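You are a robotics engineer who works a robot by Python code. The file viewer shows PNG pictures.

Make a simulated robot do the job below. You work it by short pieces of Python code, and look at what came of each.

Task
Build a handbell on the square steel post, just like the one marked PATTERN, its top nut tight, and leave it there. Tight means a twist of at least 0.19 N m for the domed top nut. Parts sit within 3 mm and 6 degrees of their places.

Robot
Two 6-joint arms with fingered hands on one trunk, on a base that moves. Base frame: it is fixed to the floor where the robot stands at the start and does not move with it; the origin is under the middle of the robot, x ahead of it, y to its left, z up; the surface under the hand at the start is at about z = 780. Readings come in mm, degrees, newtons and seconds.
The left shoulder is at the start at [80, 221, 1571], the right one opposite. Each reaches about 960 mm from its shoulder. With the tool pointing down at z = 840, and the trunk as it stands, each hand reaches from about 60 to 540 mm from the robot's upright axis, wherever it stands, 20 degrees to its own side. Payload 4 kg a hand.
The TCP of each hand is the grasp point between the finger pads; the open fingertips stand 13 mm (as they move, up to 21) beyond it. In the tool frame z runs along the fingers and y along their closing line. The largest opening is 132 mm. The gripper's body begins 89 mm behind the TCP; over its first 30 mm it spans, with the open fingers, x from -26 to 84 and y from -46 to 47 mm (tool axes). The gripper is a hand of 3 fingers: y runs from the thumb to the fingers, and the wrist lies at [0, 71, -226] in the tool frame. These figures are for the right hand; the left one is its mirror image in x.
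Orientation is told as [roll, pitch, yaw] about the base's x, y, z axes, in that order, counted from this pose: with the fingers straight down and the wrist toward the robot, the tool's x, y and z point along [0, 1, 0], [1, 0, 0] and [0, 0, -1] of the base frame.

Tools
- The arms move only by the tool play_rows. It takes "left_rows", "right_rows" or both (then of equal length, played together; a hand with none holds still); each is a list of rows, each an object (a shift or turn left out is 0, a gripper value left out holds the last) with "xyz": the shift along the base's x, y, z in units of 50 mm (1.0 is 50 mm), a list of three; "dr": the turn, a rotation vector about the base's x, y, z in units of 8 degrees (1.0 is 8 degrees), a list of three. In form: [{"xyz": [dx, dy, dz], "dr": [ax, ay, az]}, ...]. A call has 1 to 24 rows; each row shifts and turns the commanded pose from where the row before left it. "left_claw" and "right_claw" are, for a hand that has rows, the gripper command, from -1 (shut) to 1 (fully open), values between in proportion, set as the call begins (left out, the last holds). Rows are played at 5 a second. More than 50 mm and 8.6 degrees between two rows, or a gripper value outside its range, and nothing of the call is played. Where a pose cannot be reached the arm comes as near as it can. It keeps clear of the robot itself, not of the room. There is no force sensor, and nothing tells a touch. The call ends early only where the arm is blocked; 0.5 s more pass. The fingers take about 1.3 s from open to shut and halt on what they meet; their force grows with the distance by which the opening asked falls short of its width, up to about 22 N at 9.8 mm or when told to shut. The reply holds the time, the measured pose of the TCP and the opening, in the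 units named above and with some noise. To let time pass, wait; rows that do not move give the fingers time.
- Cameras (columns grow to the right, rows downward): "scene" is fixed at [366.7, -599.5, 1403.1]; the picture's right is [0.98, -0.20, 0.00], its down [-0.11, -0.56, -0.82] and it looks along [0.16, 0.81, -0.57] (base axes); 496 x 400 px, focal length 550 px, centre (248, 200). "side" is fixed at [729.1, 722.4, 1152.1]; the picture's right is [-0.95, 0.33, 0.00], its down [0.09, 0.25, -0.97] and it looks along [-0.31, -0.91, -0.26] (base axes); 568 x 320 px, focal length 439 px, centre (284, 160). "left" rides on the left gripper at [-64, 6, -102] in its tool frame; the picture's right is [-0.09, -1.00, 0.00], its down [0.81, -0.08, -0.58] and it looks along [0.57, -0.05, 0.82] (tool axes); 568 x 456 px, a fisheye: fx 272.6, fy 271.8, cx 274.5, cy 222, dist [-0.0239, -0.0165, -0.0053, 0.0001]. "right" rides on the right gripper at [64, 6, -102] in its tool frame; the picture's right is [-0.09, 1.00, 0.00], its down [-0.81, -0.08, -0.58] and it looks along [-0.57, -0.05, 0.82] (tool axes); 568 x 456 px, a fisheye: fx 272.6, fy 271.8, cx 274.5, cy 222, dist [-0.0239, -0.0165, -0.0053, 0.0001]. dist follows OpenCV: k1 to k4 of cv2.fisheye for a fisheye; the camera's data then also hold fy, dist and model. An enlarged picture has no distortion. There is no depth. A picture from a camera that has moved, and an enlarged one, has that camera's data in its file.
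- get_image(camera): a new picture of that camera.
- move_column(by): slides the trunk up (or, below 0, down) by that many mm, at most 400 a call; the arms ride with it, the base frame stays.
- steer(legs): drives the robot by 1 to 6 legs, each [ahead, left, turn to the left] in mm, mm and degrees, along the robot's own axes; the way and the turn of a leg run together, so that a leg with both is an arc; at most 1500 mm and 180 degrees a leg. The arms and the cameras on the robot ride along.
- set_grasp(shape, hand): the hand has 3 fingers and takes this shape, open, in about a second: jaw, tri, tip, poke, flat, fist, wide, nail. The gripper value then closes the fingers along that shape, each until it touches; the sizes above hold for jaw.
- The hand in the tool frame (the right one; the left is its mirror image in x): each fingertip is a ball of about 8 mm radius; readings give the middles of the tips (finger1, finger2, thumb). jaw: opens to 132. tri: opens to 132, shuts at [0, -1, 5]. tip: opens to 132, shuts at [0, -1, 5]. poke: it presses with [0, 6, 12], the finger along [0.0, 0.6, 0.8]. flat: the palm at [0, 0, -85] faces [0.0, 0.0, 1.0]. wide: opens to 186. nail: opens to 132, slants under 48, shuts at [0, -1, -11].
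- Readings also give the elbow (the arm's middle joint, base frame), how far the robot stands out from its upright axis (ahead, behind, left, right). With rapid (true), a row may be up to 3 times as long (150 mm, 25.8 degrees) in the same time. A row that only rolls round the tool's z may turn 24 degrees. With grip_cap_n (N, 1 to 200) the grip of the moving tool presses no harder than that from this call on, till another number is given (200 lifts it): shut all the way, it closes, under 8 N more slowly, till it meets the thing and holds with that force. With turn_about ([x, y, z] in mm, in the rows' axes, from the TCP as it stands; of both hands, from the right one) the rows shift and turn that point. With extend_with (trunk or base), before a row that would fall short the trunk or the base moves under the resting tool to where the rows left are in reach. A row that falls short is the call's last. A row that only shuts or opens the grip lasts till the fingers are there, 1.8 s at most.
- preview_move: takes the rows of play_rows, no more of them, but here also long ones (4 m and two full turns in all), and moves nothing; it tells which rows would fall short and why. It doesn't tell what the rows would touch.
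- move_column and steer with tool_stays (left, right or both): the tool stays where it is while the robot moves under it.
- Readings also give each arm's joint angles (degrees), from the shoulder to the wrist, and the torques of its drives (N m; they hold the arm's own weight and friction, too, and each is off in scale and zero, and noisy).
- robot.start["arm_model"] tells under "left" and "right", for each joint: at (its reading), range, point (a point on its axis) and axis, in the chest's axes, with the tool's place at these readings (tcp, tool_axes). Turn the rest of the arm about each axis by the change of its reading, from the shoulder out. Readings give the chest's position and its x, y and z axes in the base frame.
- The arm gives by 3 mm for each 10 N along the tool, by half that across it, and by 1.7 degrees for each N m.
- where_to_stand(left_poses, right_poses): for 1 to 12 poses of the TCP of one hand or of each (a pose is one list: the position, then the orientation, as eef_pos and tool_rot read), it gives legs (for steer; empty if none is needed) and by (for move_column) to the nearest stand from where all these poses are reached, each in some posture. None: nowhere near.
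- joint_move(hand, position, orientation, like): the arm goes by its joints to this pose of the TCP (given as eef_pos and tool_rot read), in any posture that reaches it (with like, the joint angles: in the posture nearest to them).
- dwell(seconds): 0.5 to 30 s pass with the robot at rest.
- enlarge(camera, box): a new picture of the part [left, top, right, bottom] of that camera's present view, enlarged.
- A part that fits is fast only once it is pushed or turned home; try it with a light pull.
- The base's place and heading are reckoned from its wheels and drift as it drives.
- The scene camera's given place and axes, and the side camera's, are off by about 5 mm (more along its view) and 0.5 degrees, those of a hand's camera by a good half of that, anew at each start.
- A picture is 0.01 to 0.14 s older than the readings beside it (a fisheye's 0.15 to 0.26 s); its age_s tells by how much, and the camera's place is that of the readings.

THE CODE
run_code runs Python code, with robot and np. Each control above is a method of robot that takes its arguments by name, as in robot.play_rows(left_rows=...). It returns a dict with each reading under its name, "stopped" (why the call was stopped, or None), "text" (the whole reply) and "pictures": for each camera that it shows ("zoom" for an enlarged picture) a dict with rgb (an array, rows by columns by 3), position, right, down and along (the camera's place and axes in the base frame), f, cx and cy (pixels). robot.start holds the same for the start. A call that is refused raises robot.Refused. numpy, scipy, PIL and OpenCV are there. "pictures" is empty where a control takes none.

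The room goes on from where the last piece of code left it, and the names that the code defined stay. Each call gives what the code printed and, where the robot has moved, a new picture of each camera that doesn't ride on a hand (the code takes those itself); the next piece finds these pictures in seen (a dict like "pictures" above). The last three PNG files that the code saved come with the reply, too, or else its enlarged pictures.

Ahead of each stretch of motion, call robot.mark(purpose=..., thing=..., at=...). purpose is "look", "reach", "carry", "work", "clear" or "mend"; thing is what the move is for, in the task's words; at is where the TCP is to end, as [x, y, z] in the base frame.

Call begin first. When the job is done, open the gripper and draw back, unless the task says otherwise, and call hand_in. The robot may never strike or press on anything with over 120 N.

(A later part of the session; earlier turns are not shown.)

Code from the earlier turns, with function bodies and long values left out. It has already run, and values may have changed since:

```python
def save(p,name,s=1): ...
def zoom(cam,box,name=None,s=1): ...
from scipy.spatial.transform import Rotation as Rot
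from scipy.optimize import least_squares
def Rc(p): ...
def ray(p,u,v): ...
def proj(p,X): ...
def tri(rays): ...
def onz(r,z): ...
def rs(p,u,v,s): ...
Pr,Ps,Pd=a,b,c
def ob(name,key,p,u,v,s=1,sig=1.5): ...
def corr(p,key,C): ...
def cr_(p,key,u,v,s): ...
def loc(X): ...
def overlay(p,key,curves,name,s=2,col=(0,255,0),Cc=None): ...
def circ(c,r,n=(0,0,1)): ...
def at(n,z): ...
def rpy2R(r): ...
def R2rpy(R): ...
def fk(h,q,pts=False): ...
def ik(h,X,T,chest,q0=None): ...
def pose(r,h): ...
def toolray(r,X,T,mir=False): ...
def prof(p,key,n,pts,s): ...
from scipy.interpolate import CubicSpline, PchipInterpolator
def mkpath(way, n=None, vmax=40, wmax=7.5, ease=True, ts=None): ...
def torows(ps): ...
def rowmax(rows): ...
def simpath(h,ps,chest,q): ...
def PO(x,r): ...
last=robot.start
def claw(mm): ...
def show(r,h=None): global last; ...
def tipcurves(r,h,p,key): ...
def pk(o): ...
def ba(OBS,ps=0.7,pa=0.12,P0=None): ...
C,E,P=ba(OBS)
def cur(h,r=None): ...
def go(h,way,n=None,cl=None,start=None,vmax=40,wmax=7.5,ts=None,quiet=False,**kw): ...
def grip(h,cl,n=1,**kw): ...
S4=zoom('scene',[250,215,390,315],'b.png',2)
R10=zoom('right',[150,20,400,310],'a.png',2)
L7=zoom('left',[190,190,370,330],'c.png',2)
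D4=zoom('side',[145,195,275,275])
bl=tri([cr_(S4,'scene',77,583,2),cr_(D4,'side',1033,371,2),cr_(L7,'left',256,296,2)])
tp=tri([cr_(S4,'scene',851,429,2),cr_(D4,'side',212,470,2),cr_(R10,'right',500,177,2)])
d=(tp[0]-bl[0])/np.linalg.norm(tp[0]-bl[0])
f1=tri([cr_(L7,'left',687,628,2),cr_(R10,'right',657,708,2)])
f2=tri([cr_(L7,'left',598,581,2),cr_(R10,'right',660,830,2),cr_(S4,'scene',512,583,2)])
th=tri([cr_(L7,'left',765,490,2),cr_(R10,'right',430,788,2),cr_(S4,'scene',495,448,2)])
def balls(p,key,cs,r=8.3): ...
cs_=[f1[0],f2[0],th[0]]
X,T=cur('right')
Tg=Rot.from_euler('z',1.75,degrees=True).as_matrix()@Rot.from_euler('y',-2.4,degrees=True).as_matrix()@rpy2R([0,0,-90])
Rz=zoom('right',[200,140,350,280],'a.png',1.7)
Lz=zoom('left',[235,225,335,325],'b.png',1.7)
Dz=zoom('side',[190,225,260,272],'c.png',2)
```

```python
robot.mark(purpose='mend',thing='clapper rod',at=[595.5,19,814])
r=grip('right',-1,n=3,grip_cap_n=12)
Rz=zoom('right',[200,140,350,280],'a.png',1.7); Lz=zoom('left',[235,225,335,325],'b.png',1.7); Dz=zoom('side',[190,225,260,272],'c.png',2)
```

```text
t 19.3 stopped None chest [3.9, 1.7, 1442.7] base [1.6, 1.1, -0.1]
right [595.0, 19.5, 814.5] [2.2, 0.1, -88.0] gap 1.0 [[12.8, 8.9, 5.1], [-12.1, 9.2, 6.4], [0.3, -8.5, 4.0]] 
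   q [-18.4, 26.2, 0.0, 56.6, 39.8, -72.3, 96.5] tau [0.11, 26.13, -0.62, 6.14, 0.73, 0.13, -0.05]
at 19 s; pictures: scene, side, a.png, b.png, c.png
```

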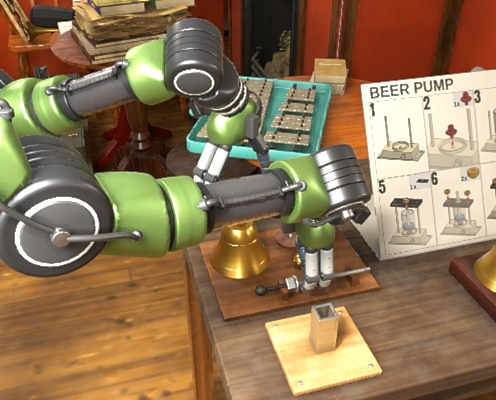

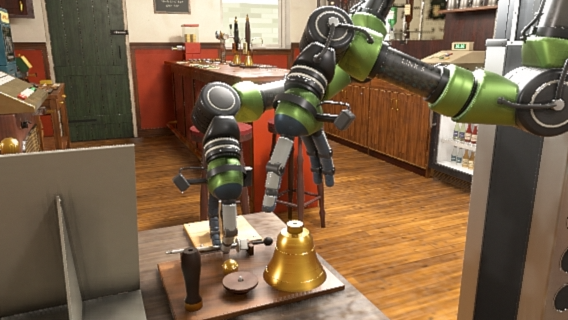

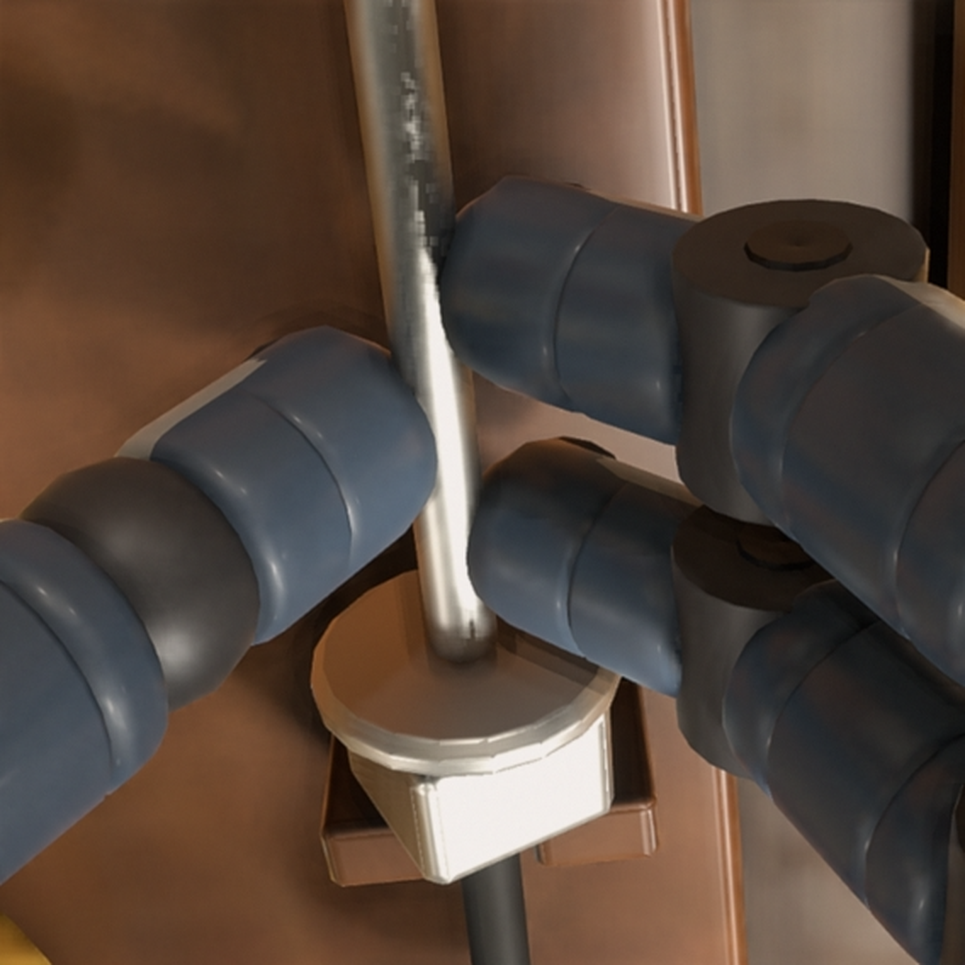

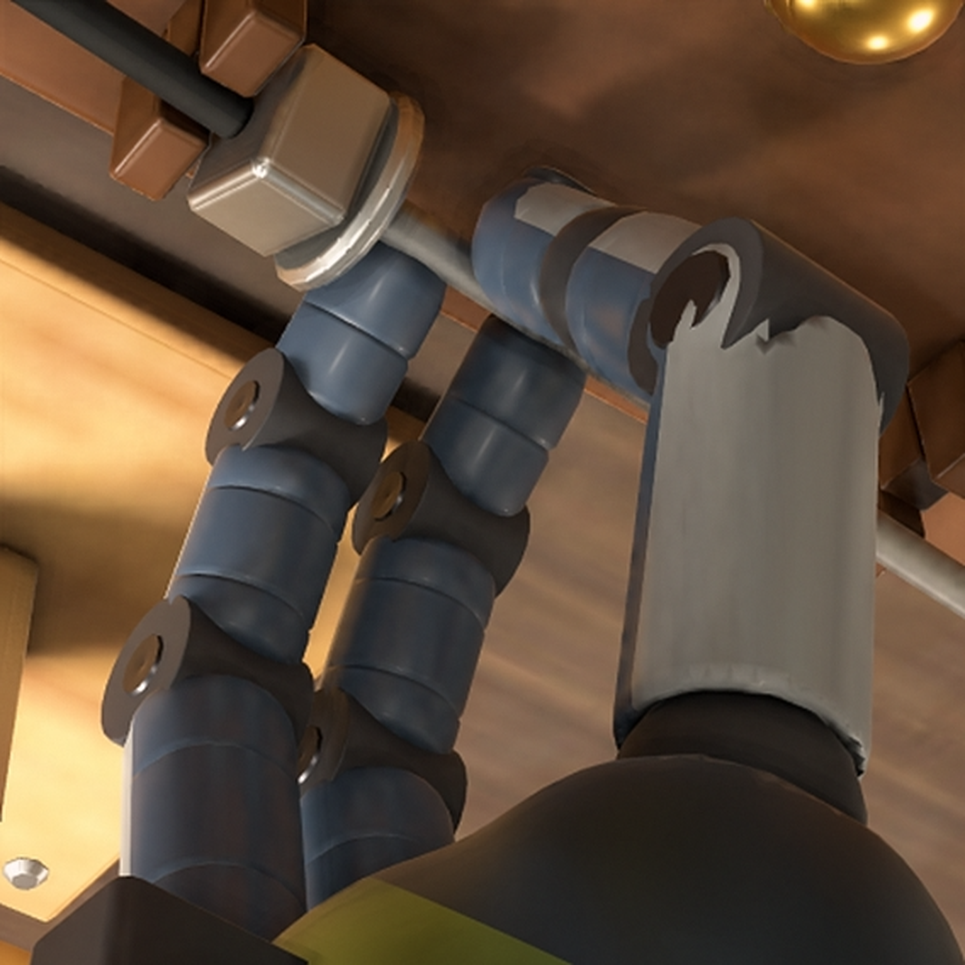

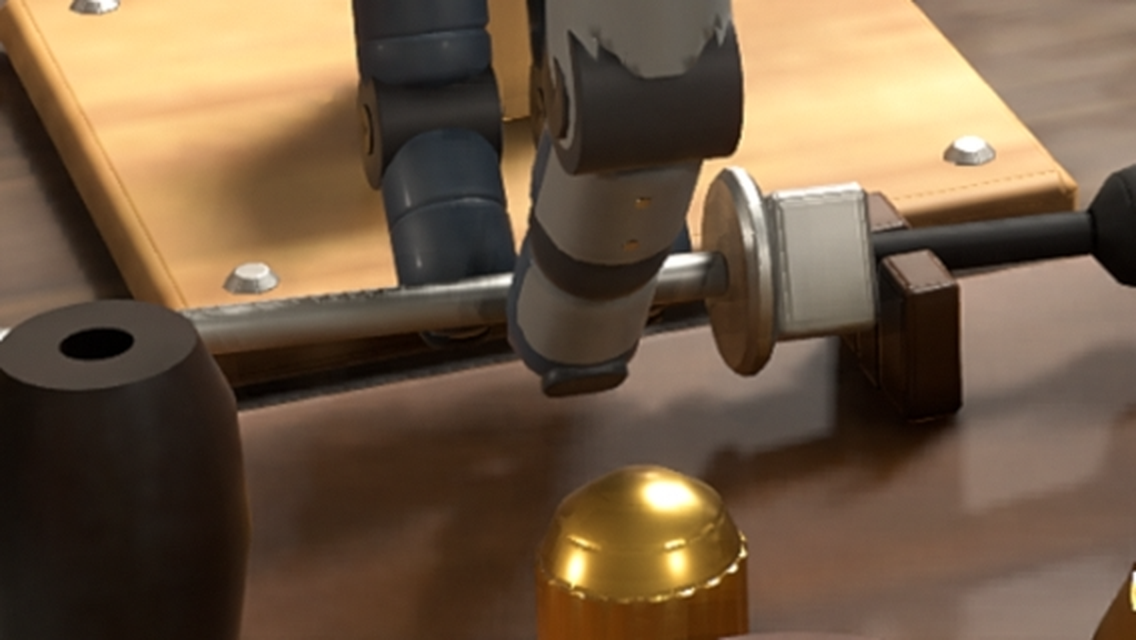

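```python
robot.mark(purpose='carry',thing='clapper rod',at=[597,19,824])
X,T=cur('right')
r=go('right',[(X+[1.5,0,9],T)],n=3,start=(X,T))
Rz=zoom('right',[200,140,350,280],'a.png',1.7); Lz=zoom('left',[235,225,335,325],'b.png',1.7); Dz=zoom('side',[160,215,280,275],'c.png',2)
```

```text
(np.float64(5.03401036990198), np.float64(0.0), 3)
t 20.5 stopped None chest [4.0, 1.7, 1442.7] base [1.6, 1.1, -0.1]
right [596.2, 18.8, 824.0] [2.2, 0.1, -88.0] gap 1.0 [[12.8, 8.9, 5.1], [-12.1, 9.2, 6.4], [0.3, -8.5, 4.0]] 
   q [-18.3, 26.0, 0.0, 58.4, 39.5, -73.5, 97.5] tau [-0.01, 25.47, -0.03, 5.85, 0.61, 0.07, 0.06]
at 21 s; pictures: scene, side, a.png, b.png, c.png
```

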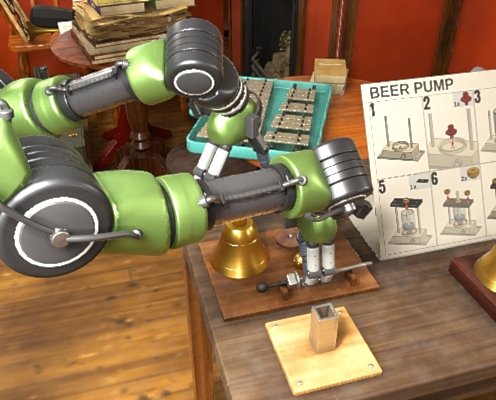

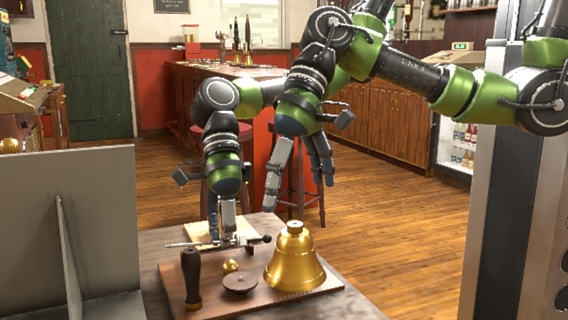

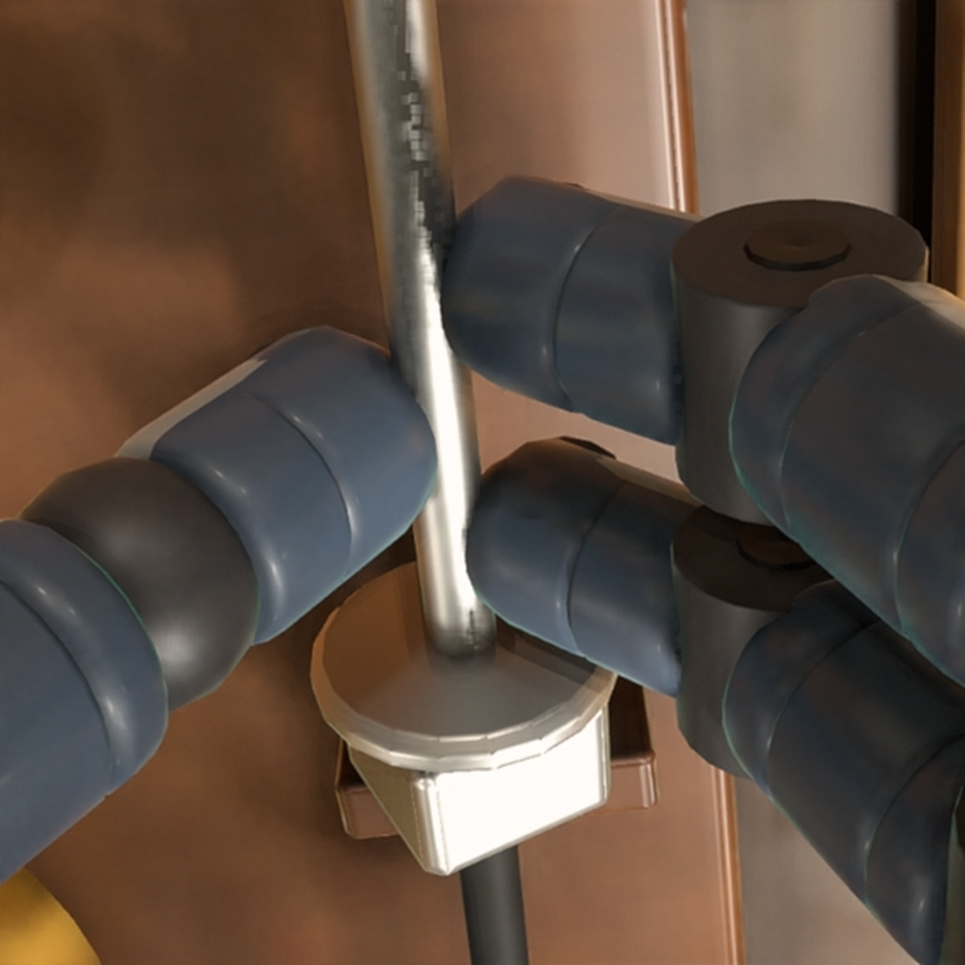

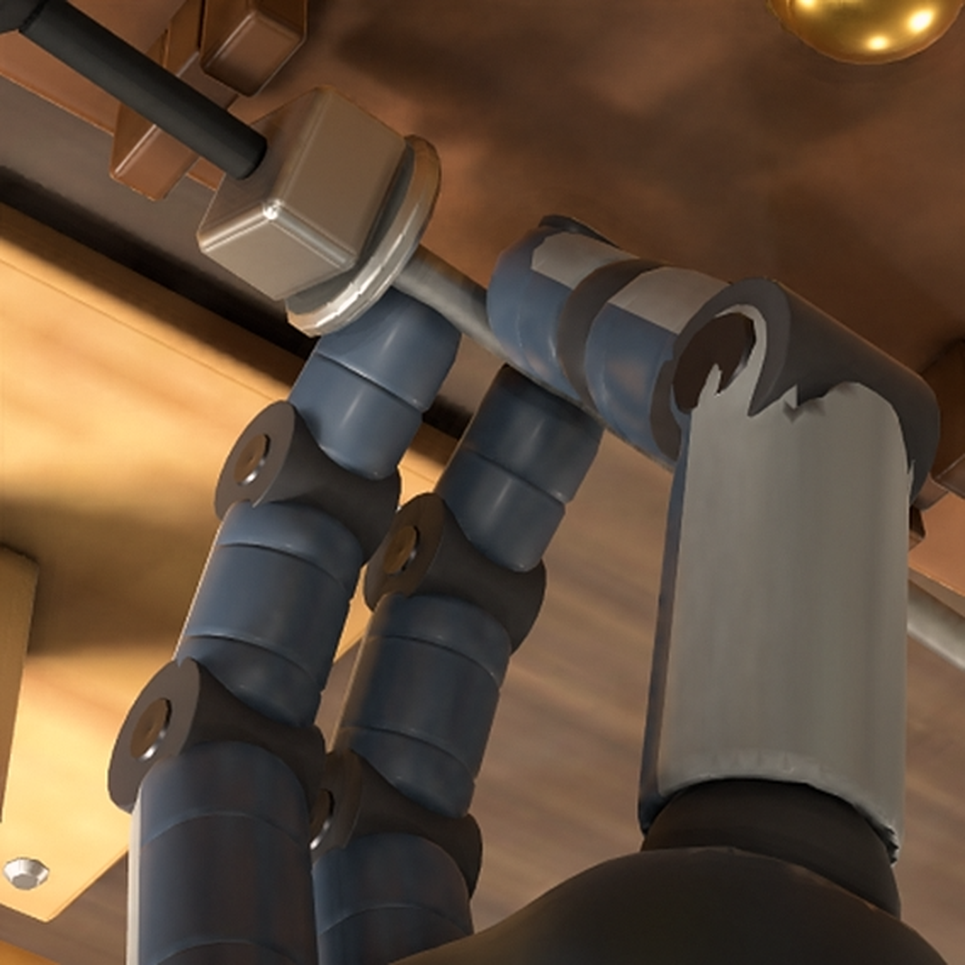

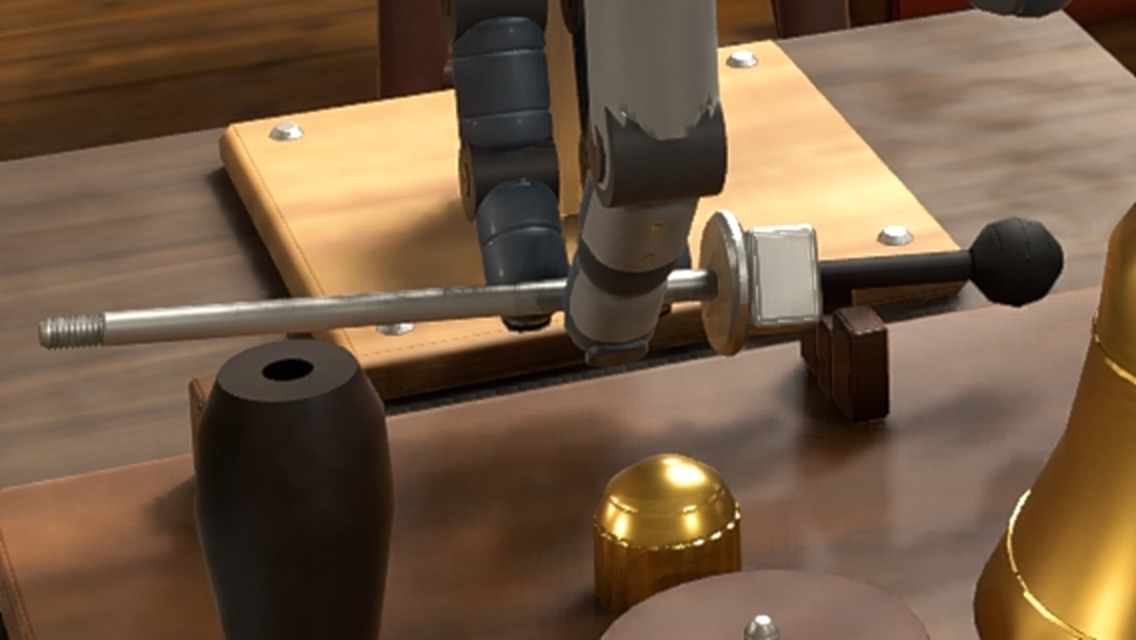

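```python
S6=zoom('scene',[248,240,378,310],'a.png',2.2)
L8=zoom('left',[195,205,305,315],'b.png',2)
R11=zoom('right',[225,195,335,305],'c.png',2)
```

```text
at 21 s; pictures: a.png, b.png, c.png
```

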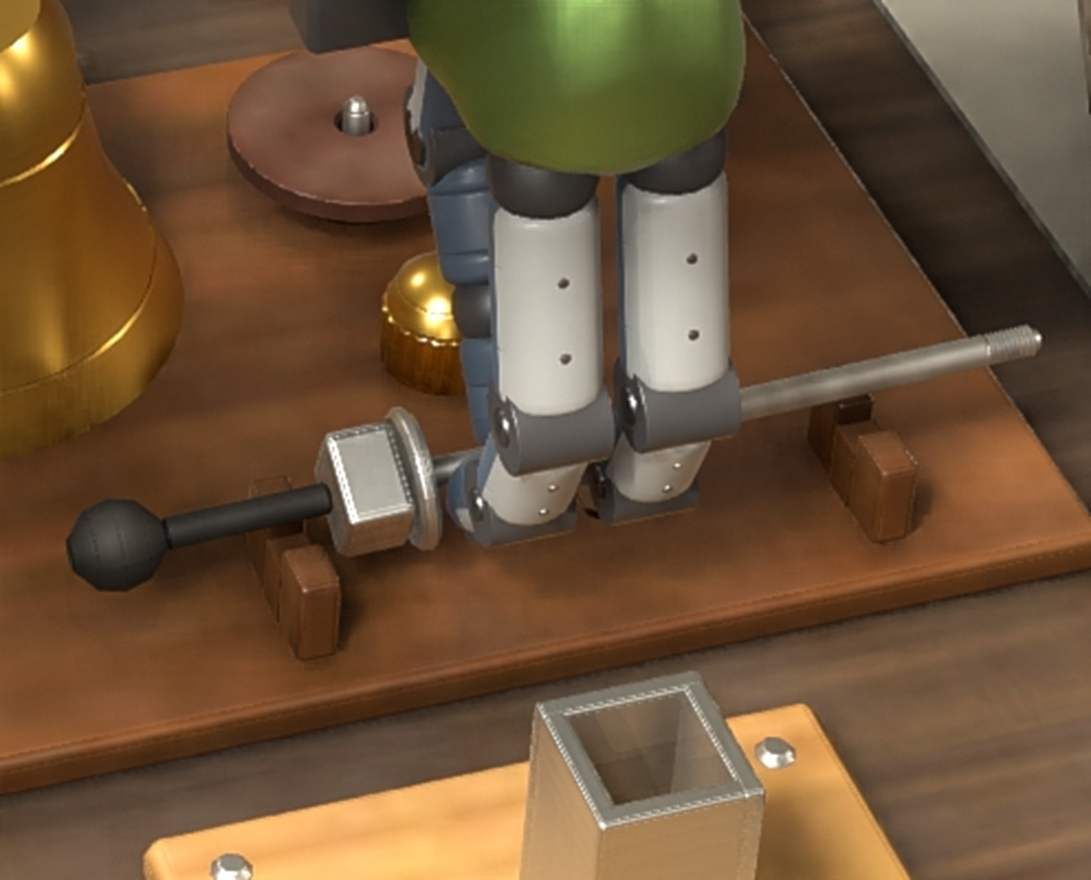

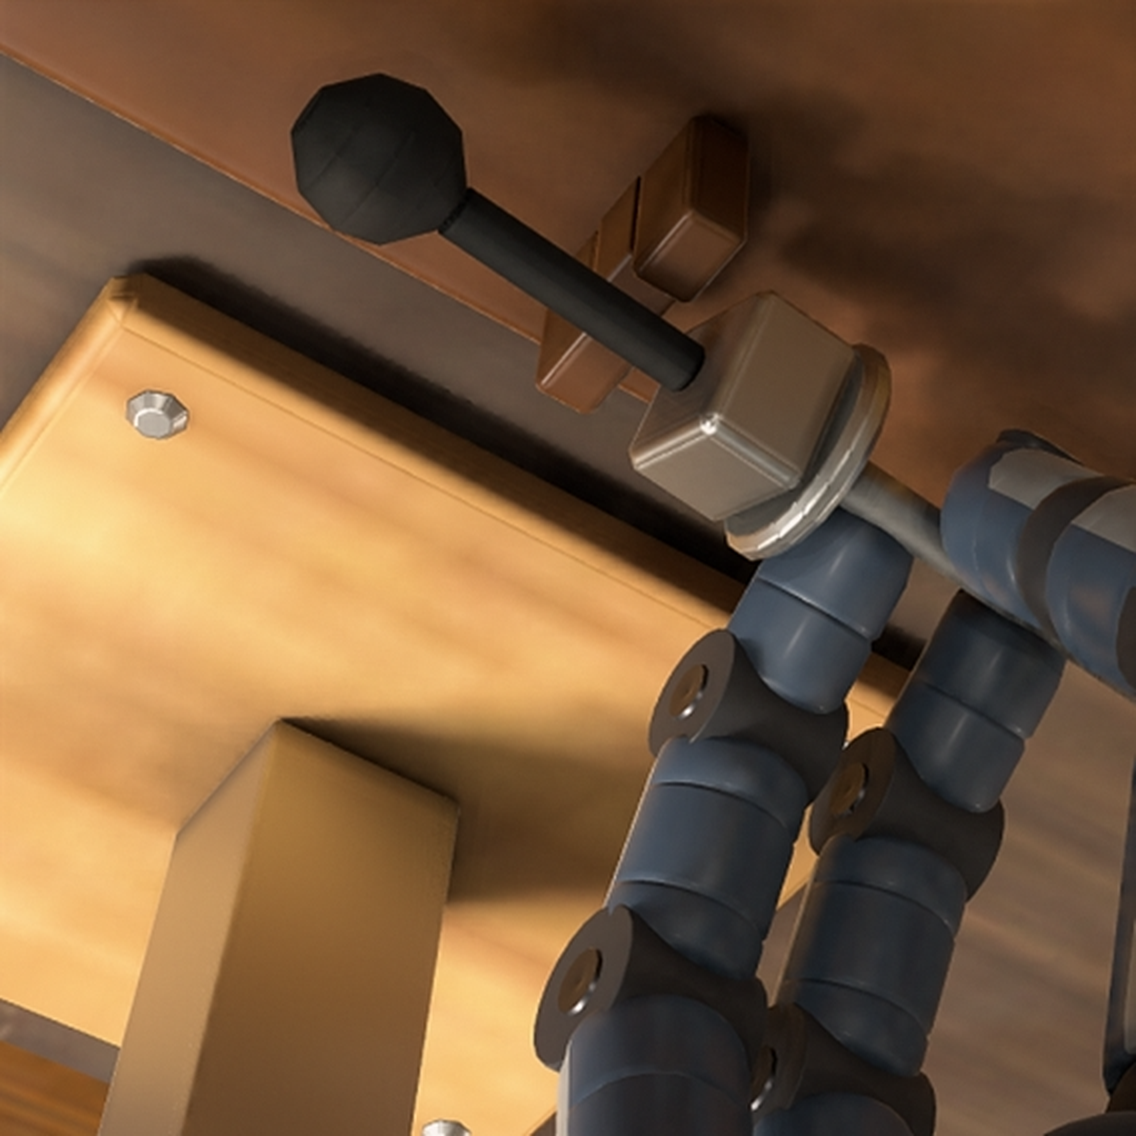

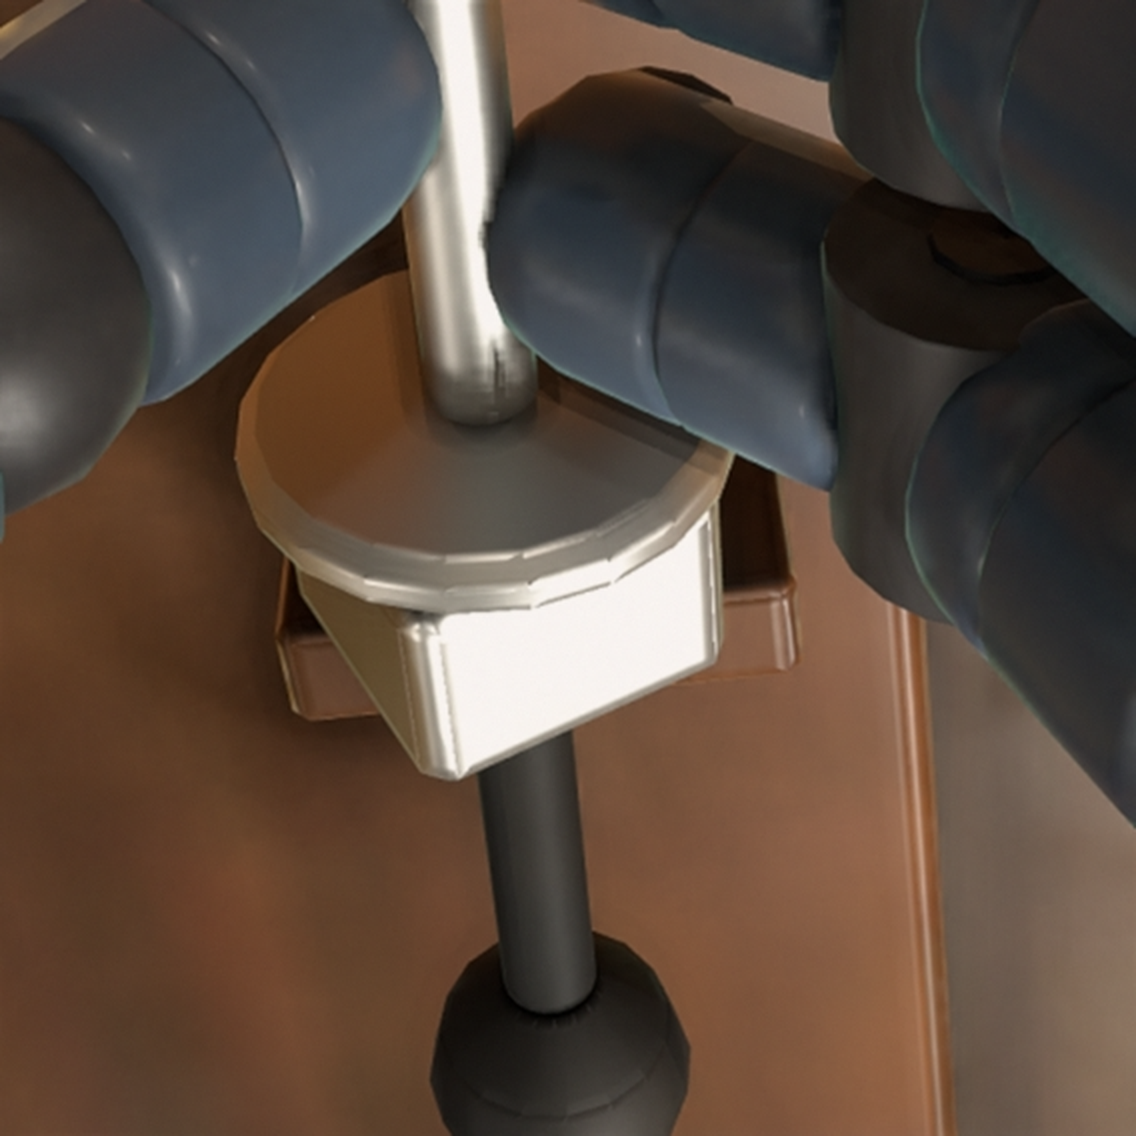

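```python
bl=tri([cr_(S6,'scene',117,545,2.2),cr_(Dz,'side',1017,262,2),cr_(L8,'left',378,158,2)]); tp=tri([cr_(S6,'scene',1041,338,2.2),cr_(Dz,'side',39,333,2)])
print(bl,tp,np.linalg.norm(tp[0]-bl[0]))
d=(tp[0]-bl[0])/np.linalg.norm(tp[0]-bl[0]); print(d,np.degrees(np.arcsin(d[2])),np.degrees(np.arctan2(d[1],d[0])))
ey=np.cross([0,0,1],d); ey/=np.linalg.norm(ey); ez=np.cross(d,ey)
def onplane(r,p0,n): o,dd=r; return o+dd*((p0-o)@n)/(dd@n)
A=tri([cr_(S6,'scene',328,435,2.2),cr_(L8,'left',707,428,2),cr_(R11,'right',447,776,2)]); B=tri([cr_(S6,'scene',351,524,2.2),cr_(L8,'left',635,463,2),cr_(R11,'right',718,657,2)])
for k in (A,B):
    v=np.array([d,ey,ez])@(k[0]-bl[0]); print(v,k[1],np.degrees(np.arctan2(v[2],v[1])),np.hypot(v[1],v[2]))
for p,key,q1,q2,s_ in [(R11,'right',(455,778),(715,660),2),(S6,'scene',(328,435),(351,524),2.2),(L8,'left',(707,428),(635,463),2),(L8,'left',(768,293),(707,428),2)]:
    a_,b_=[np.array([ey,ez])@(onplane(cr_(p,key,*q,s_),bl[0]+42.3*d,d)-bl[0]) for q in (q1,q2)]
    print(key,a_,b_,np.degrees(np.arctan2(*(a_-b_)[::-1])),np.linalg.norm(a_-b_))
pcs=np.array([P[f'pc{i}'] for i in range(4)]); post=pcs.mean(0); print(post,[np.degrees(np.arctan2(*(pcs[(i+1)%4]-pcs[i])[1::-1])) for i in range(4)])
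scs=np.array([P[f'sc{i}'] for i in range(4)]); print(scs.mean(0),[np.degrees(np.arctan2(*(scs[(i+1)%4]-scs[i])[1::-1])) for i in range(4)])
print([onz(cr_(Pr,'right',*q,1.7),854.1) for q in [(421,602),(513,585),(547,695),(461,711)]])
```

```text
(array([515.92,  17.8 , 807.86]), array([0.15, 0.36, 0.26])) (array([697.21,  21.5 , 823.4 ]), array([0.21, 0.21])) 181.99798061291315
[1.   0.02 0.09] 4.898714260293376 1.1687933818652703
[42.51  3.3  12.1 ] [0.29 0.22 0.37] 74.75541458466444 12.536127288649933
[ 42.37 -11.71   3.82] [0.44 0.72 0.45] 161.9184879768109 12.314548728587727
right [ 2.53 11.97] [-11.89   4.34] 27.877508597782278 16.308737101283477
scene [ 3.29 12.43] [-10.41   2.34] 36.34563089346128 17.014685199692305
left [ 4.06 12.89] [-10.04   5.52] 27.606735289066542 15.901592921156299
left [11.92 -3.24] [ 4.06 12.89] -64.01897272698452 17.94655709542562
[578.86 -93.8  854.11] [np.float64(3.6061454258432177), np.float64(-85.95018358958077), np.float64(-175.42310281904685), np.float64(93.827991000545)]
[578.81 -93.59 787.69] [np.float64(4.314787348221376), np.float64(-85.64694801823816), np.float64(-175.61258496161162), np.float64(94.45532004368359)]
[array([568.36, -84.22, 854.1 ]), array([588.79, -83.04, 854.1 ]), array([ 590.32, -103.7 ,  854.1 ]), array([ 570.34, -105.02,  854.1 ])]
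at 21 s; pictures: none, as the robot has not moved
```

```python
def Rz_(a): return Rot.from_euler('z',a,degrees=True).as_matrix()
X,T=cur('right'); ro=np.radians(28.3)
Rb=np.array([d,ey*np.cos(ro)+ez*np.sin(ro),-ey*np.sin(ro)+ez*np.cos(ro)]).T
rod_t=(T.T@(bl[0]-X),T.T@Rb); print(rod_t)
Rt=Rz_(4.2)@np.array([[0,0,1],[0,1,0],[-1,0,0.]]).T
Tp=Rt@rod_t[1].T
def tcp_for_ball(b): return np.array(b)-Tp@rod_t[0]
Xp=tcp_for_ball([578.8,-93.8,876]); print(Xp,R2rpy(Tp))
ch=np.array(last['chest position'])+[3,0,-4]
q0,e=ik('right',X,T,ch,last['right_joint angles']); print(q0,e)
q1,e=ik('right',X+[0,-8,55],T,ch,q0)
q2,e=ik('right',Xp+[0,0,4],Tp,ch,[-27,-12,0,92,20,12,70]); print(q2,e)
q3,e=ik('right',Xp,Tp,ch,q2); print(q3)
q4,e=ik('right',Xp-[0,0,76],Tp,ch,q2); print(q4)
qs=[q1+(q2-q1)*u for u in np.linspace(0,1,9)]
for q in qs:
    x_,T_=fk('right',q); x_=x_+ch; print(x_.round(0),R2rpy(T_).round(0),'ball',(x_+T_@rod_t[0]).round(0),q.round(0))
```

```text
(array([-81.45,  -1.56,  12.34]), array([[ 1.  , -0.01, -0.05],
       [ 0.01, -0.88,  0.47],
       [-0.05, -0.47, -0.88]]))
[570.88 -90.71 957.96] [  87.3    -0.82 -113.93]
[-18.19  26.01   0.    58.21  39.55 -73.69  97.56] 3.1637215223784637e-11
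[-31.54 -10.99   0.    91.94  68.88  16.59  23.88] 6.33729358469826e-13
[-31.55 -10.83   0.    91.1   66.79  16.84  26.06]
[-31.56  -6.1    0.    72.87  38.57  25.32  56.15]
[597.  11. 878.] [  2.   0. -88.] ball [516.  10. 863.] [-17.  24.   0.  70.  38. -82. 103.]
[614.  41. 869.] [ 15.   5. -86.] ball [539.  40. 836.] [-19.  20.   0.  73.  42. -70.  94.]
[628.  59. 872.] [ 28.   8. -85.] ball [562.  62. 823.] [-21.  15.   0.  76.  46. -57.  84.]
[638.  65. 882.] [ 41.  10. -85.] ball [584.  72. 821.] [-23.  11.   0.  78.  50. -45.  74.]
[641.  56. 898.] [ 53.   9. -87.] ball [601.  67. 827.] [-24.   7.   0.  81.  54. -33.  64.]
[637.  34. 916.] [ 63.   8. -91.] ball [611.  47. 838.] [-26.   2.   0.  84.  57. -20.  54.]
[624.   0. 933.] [ 73.   6. -97.] ball [613.  11. 852.] [-28.  -2.   0.  86.  61.  -8.  44.]
[602. -43. 948.] [  81.    3. -105.] ball [602. -37. 866.] [-30.  -7.   0.  89.  65.   4.  34.]
[571. -91. 962.] [  87.   -1. -114.] ball [579. -94. 880.] [-32. -11.   0.  92.  69.  17.  24.]
at 21 s; pictures: none, as the robot has not moved
```

```python
def ikpos(h,X,w,ch,q0):
    def f(x):
        q=np.array([x[0],x[1],0,x[2],*w]); return fk(h,q)[0]+ch-X
    s=least_squares(f,np.array(q0)[[0,1,3]]); x=s.x
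    return np.array([x[0],x[1],0,x[2],*w])
def ease(n,k=2.2):
    w=np.minimum(1,np.minimum(np.arange(n)+0.7,np.arange(n)[::-1]+0.6)/k); return np.r_[0,np.cumsum(w)]/w.sum()
n=22; U=ease(n,3.0)
Xw=PchipInterpolator([0,0.2,0.62,1],np.array([X,X+[0,-2,50],[585,-50,950],Xp]))(U)
Wu=PchipInterpolator([0,0.1,1],[0,0.0,1])(U); Wu=np.clip((U-0.1)/0.9,0,1)
qa,_=ik('right',X+[0,-1,25],T,ch,q0)
ps=[(X,T)]; q=q0
for u,wu,x_ in list(zip(U,Wu,Xw))[1:]:
    if wu<=0: q,_=ik('right',x_,T,ch,q); T_=T
    else:
        q=ikpos('right',x_,qa[4:]+(q3[4:]-qa[4:])*wu,ch,q); T_=fk('right',q)[1]; T_=Rot.from_matrix(T_).as_matrix()
    ps.append((x_,T_)); print(x_.round(0),R2rpy(T_).round(0),'ball',(x_+T_@rod_t[0]).round(0),q.round(0))
ps[-1]=(Xp,Tp)
rows=torows(ps); print(rowmax(rows)); print(robot.preview_move(right_rows=rows)['text'])
```

```text
[597.  19. 827.] [  2.   0. -88.] ball [516.  18. 811.] [-18.  26.   0.  59.  39. -74.  98.]
[597.  19. 834.] [  2.   0. -88.] ball [516.  18. 819.] [-18.  26.   0.  61.  39. -75.  99.]
[597.  19. 847.] [  2.   0. -88.] ball [516.  17. 831.] [-18.  25.   0.  63.  39. -77. 100.]
[597.  18. 860.] [ 11.   3. -88.] ball [519.  18. 832.] [-18.  19.   0.  74.  40. -73.  97.]
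[597.  17. 872.] [ 19.   6. -88.] ball [524.  20. 833.] [-18.  13.   0.  82.  42. -68.  93.]
[597.  15. 883.] [ 27.   8. -88.] ball [529.  20. 836.] [-18.   9.   0.  87.  43. -62.  89.]
[596.   9. 895.] [ 34.   9. -88.] ball [534.  18. 841.] [-18.   5.   0.  92.  45. -57.  84.]
[595.   1. 907.] [ 40.  10. -89.] ball [540.  13. 847.] [-18.   1.   0.  95.  46. -52.  80.]
[593.  -8. 919.] [ 45.  11. -90.] ball [545.   5. 853.] [-18.  -2.   0.  98.  48. -46.  76.]
[591. -19. 929.] [ 51.  11. -91.] ball [549.  -3. 860.] [-18.  -5.   0. 100.  50. -41.  72.]
[589. -30. 938.] [ 56.  11. -92.] ball [554. -13. 866.] [-18.  -7.   0. 101.  51. -35.  67.]
[587. -40. 945.] [ 60.  11. -94.] ball [558. -22. 870.] [-19.  -9.   0. 102.  53. -30.  63.]
[585. -48. 949.] [ 64.  10. -96.] ball [562. -30. 872.] [-20. -11.   0. 102.  55. -24.  59.]
[584. -55. 951.] [ 67.   9. -97.] ball [566. -38. 873.] [-21. -12.   0. 101.  56. -19.  54.]
[582. -61. 953.] [ 71.   8. -99.] ball [569. -46. 873.] [-22. -12.   0. 100.  58. -14.  50.]
[580. -67. 955.] [  74.    7. -101.] ball [572. -54. 874.] [-24. -13.   0.  99.  59.  -8.  46.]
[578. -73. 956.] [  77.    6. -104.] ball [575. -62. 874.] [-25. -13.   0.  98.  61.  -3.  42.]
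[576. -78. 957.] [  80.    4. -106.] ball [577. -71. 875.] [-27. -12.   0.  96.  63.   3.  37.]
[574. -83. 958.] [  83.    2. -109.] ball [578. -79. 875.] [-29. -12.   0.  94.  64.   8.  33.]
[572. -87. 958.] [  85.    1. -112.] ball [579. -87. 876.] [-30. -11.   0.  93.  66.  13.  29.]
[571. -90. 958.] [  87.   -0. -113.] ball [579. -92. 876.] [-31. -11.   0.  92.  66.  16.  27.]
[571. -91. 958.] [  87.   -1. -114.] ball [579. -94. 876.] [-32. -11.   0.  91.  67.  17.  26.]
(np.float64(15.239967315587016), np.float64(9.20991190719134), 22)
every row is in reach
right fingertips at the last pose, as now bent (base frame): [[573.0, -101.0, 971.0], [573.0, -101.0, 947.0], [579.0, -84.0, 958.0]]
at 21 s; pictures: scene, side
```

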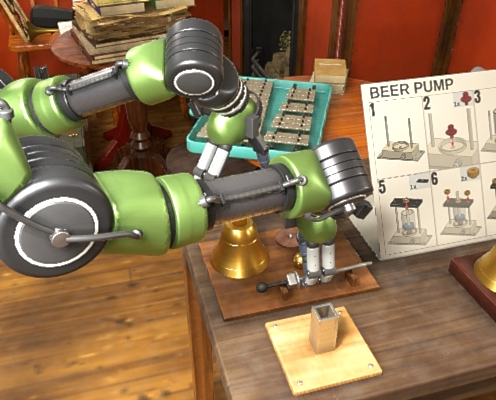

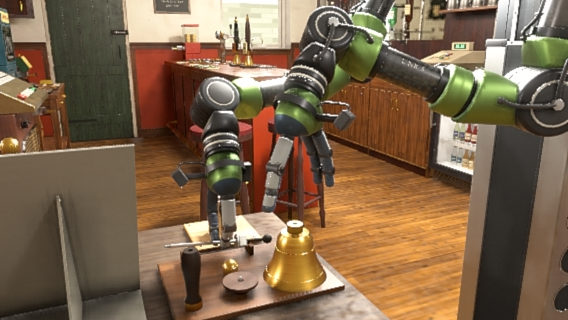

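```python
n=24; U=ease(n,3.0)
Xp=tcp_for_ball([578.8,-93.8,876])
Xw=PchipInterpolator([0,0.2,0.62,0.85,1],np.array([X,X+[0,-2,48],[585,-50,955],[574,-82,964],Xp]))(U)
w=np.clip((U[1:]-0.04)/0.22,0,1)*np.diff(U); Wu=np.r_[0,np.cumsum(w)]/w.sum()
ps=[(X,T)]; q=q0
for u,wu,x_ in list(zip(U,Wu,Xw))[1:]:
    qa,_=ik('right',X+[0,0,min(25,x_[2]-X[2])],T,ch,q0)
    q=ikpos('right',x_,qa[4:]+(q3[4:]-qa[4:])*wu,ch,q); T_=Rot.from_matrix(fk('right',q)[1]).as_matrix()
    ps.append((x_,T_))
ps[-1]=(Xp,Tp)
print(np.array([x_+T_@rod_t[0] for x_,T_ in ps]).round(0).tolist())
rows=torows(ps); print(rowmax(rows)); pv=robot.preview_move(right_rows=rows)['text']; print(pv)
if 'every row' in pv and rowmax(rows)[1]<8.5:
    robot.mark(purpose='carry',thing='clapper rod',at=[float(v) for v in Xp])
    r=robot.play_rows(right_rows=rows); show(r,'right')
    S7=zoom('scene',[270,215,390,335],'a.png',2.4)
    D7=zoom('side',[160,105,280,225],'b.png',2.6)
    R12=zoom('right',[205,180,365,340],'c.png',2)
```

```text
[[516.0, 18.0, 808.0], [516.0, 18.0, 811.0], [516.0, 18.0, 817.0], [516.0, 18.0, 826.0], [518.0, 18.0, 831.0], [521.0, 19.0, 834.0], [525.0, 20.0, 836.0], [530.0, 19.0, 839.0], [534.0, 16.0, 844.0], [539.0, 11.0, 850.0], [544.0, 4.0, 856.0], [549.0, -3.0, 863.0], [553.0, -11.0, 869.0], [557.0, -20.0, 873.0], [561.0, -28.0, 877.0], [564.0, -36.0, 878.0], [567.0, -44.0, 880.0], [569.0, -53.0, 881.0], [571.0, -62.0, 882.0], [573.0, -70.0, 882.0], [575.0, -77.0, 882.0], [577.0, -84.0, 880.0], [578.0, -89.0, 878.0], [579.0, -93.0, 877.0], [579.0, -94.0, 876.0]]
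(np.float64(14.261257968695611), np.float64(7.054055457352658), 24)
every row is in reach
right fingertips at the last pose, as now bent (base frame): [[574.0, -101.0, 970.0], [573.0, -101.0, 946.0], [579.0, -84.0, 958.0]]
t 26.0 stopped None chest [1.6, 0.2, 1441.6] base [1.6, 1.1, -0.1]
right [570.9, -92.2, 958.7] [87.3, -0.4, -113.8] gap 0.0 [[11.7, 4.4, 2.9], [-11.2, 3.9, 3.1], [-0.2, -3.1, 0.7]] 
   q [-31.5, -10.5, 0.0, 90.8, 64.9, 17.0, 28.1] tau [-0.95, 9.8, 0.27, 6.09, -0.59, 0.72, -0.03]
at 26 s; pictures: scene, side, a.png, b.png, c.png
```

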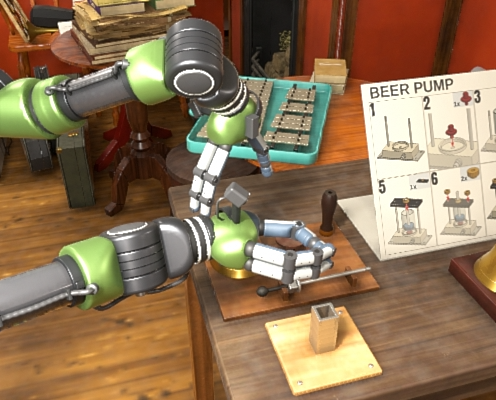

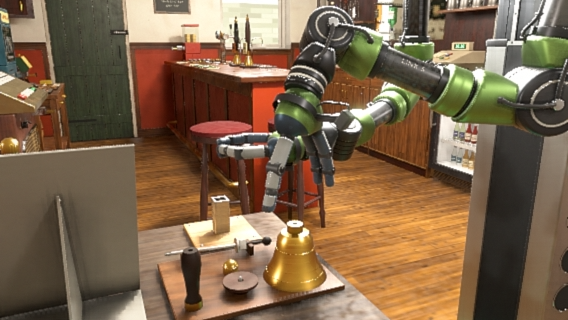

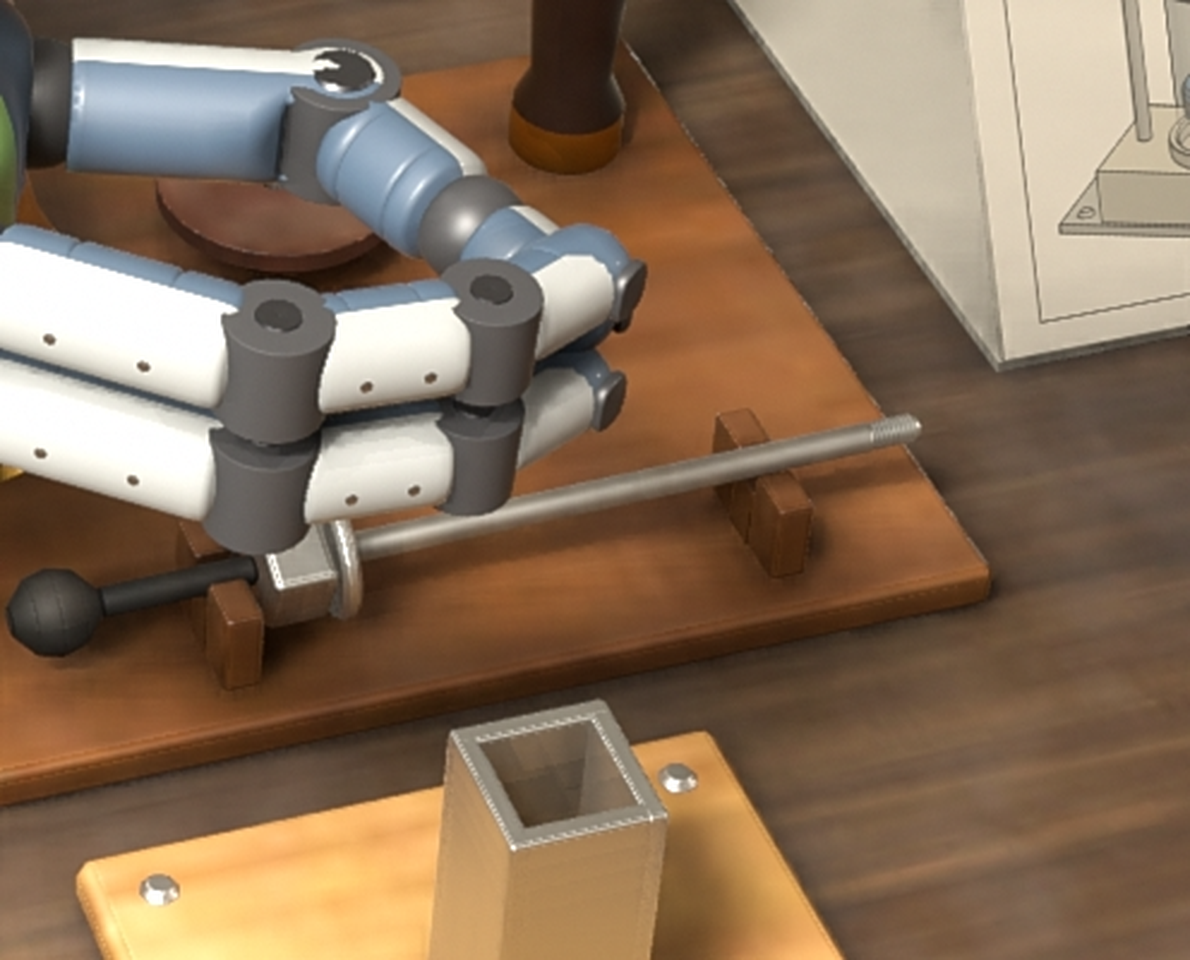

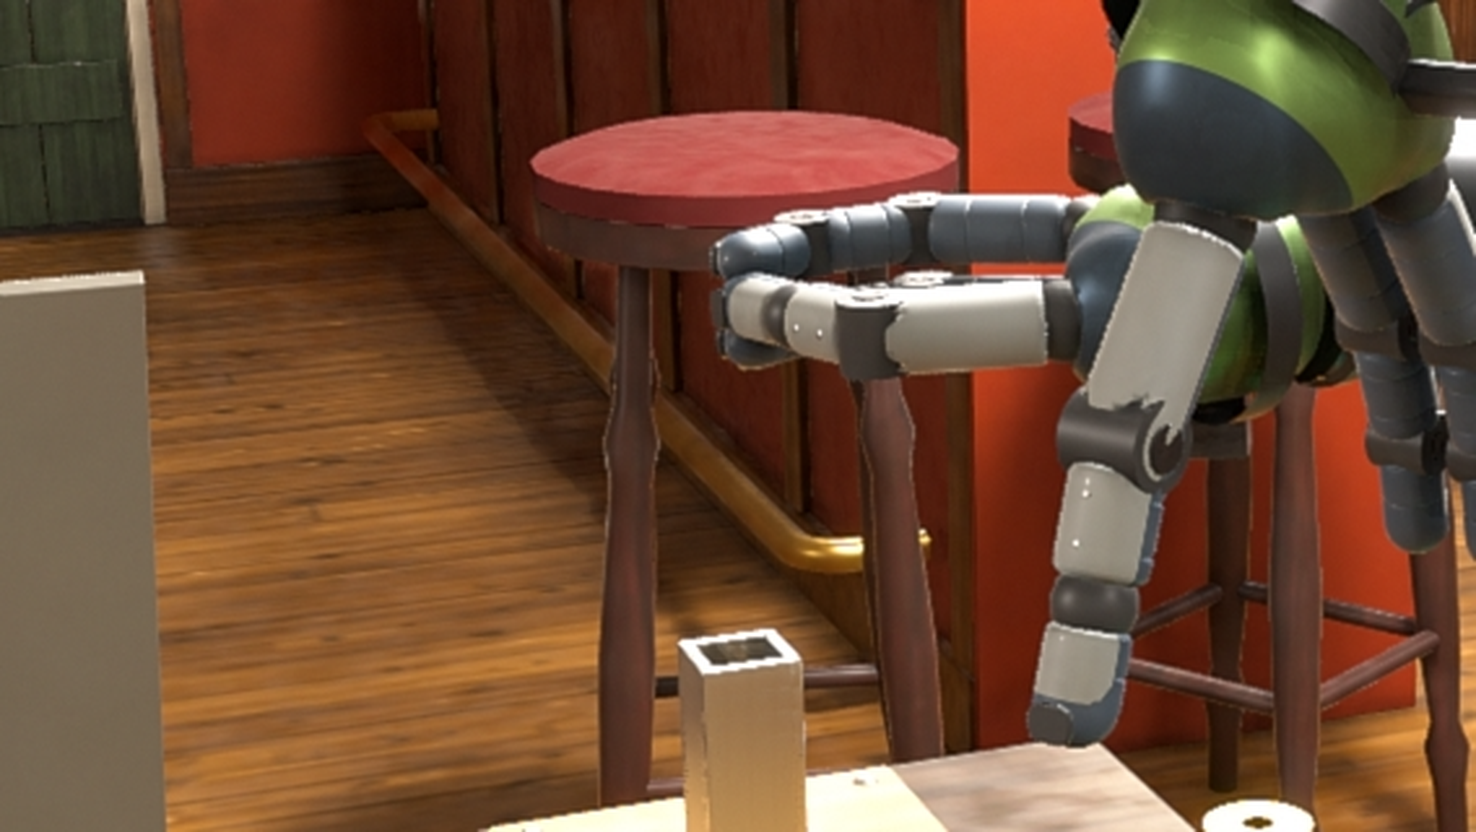

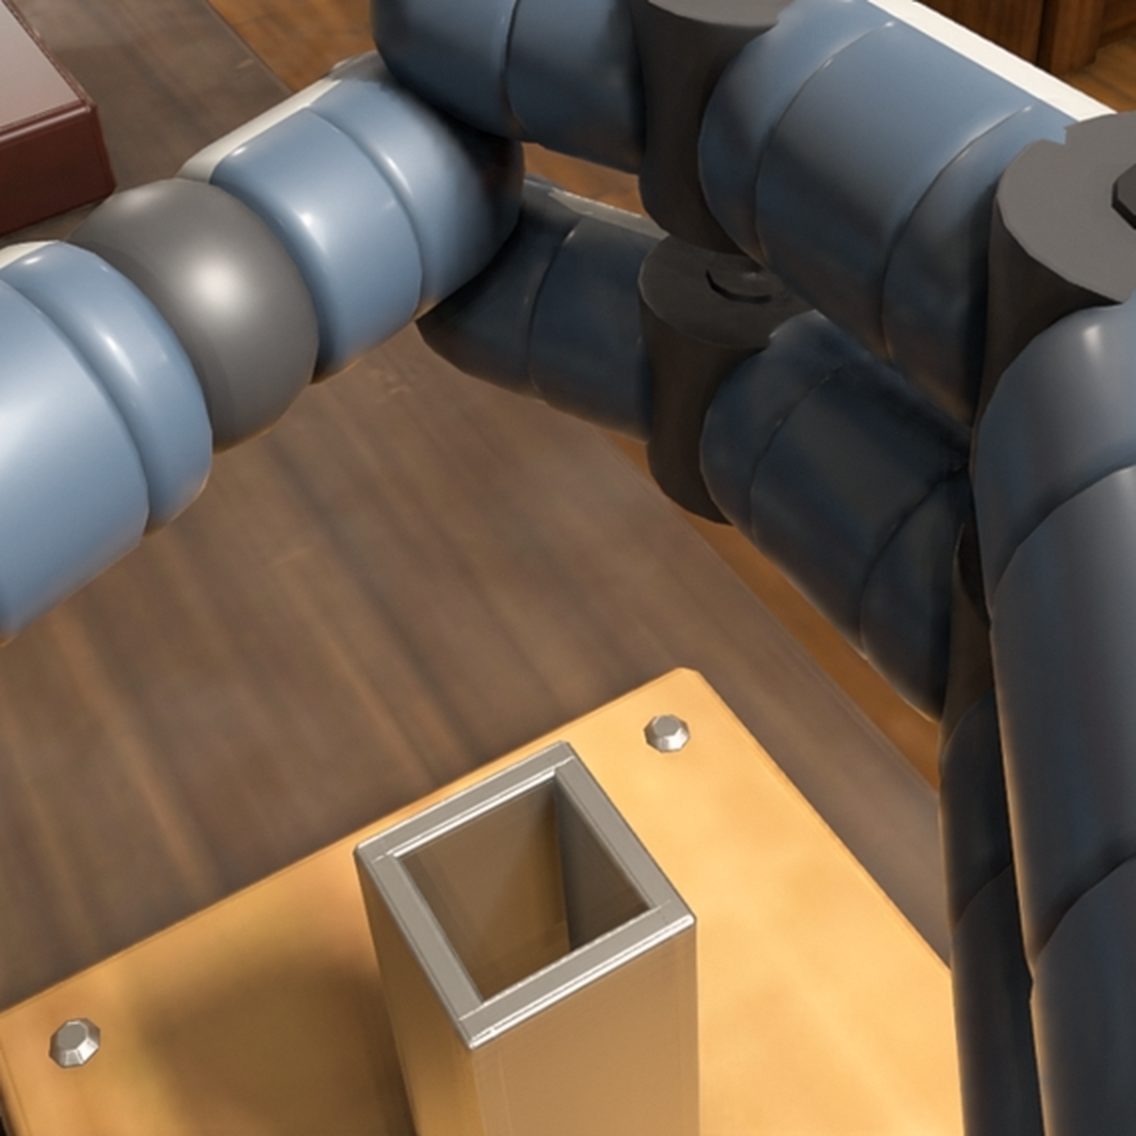

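```python
Rf2=robot.get_image(camera='right')['pictures']['right']; save(Rf2,'a.png',2)
R13=zoom('right',[20,170,260,410],'b.png',2)
L9=zoom('left',[190,190,400,400],'c.png',2)
H2=last
```

```text
at 26 s; pictures: a.png, b.png, c.png
```

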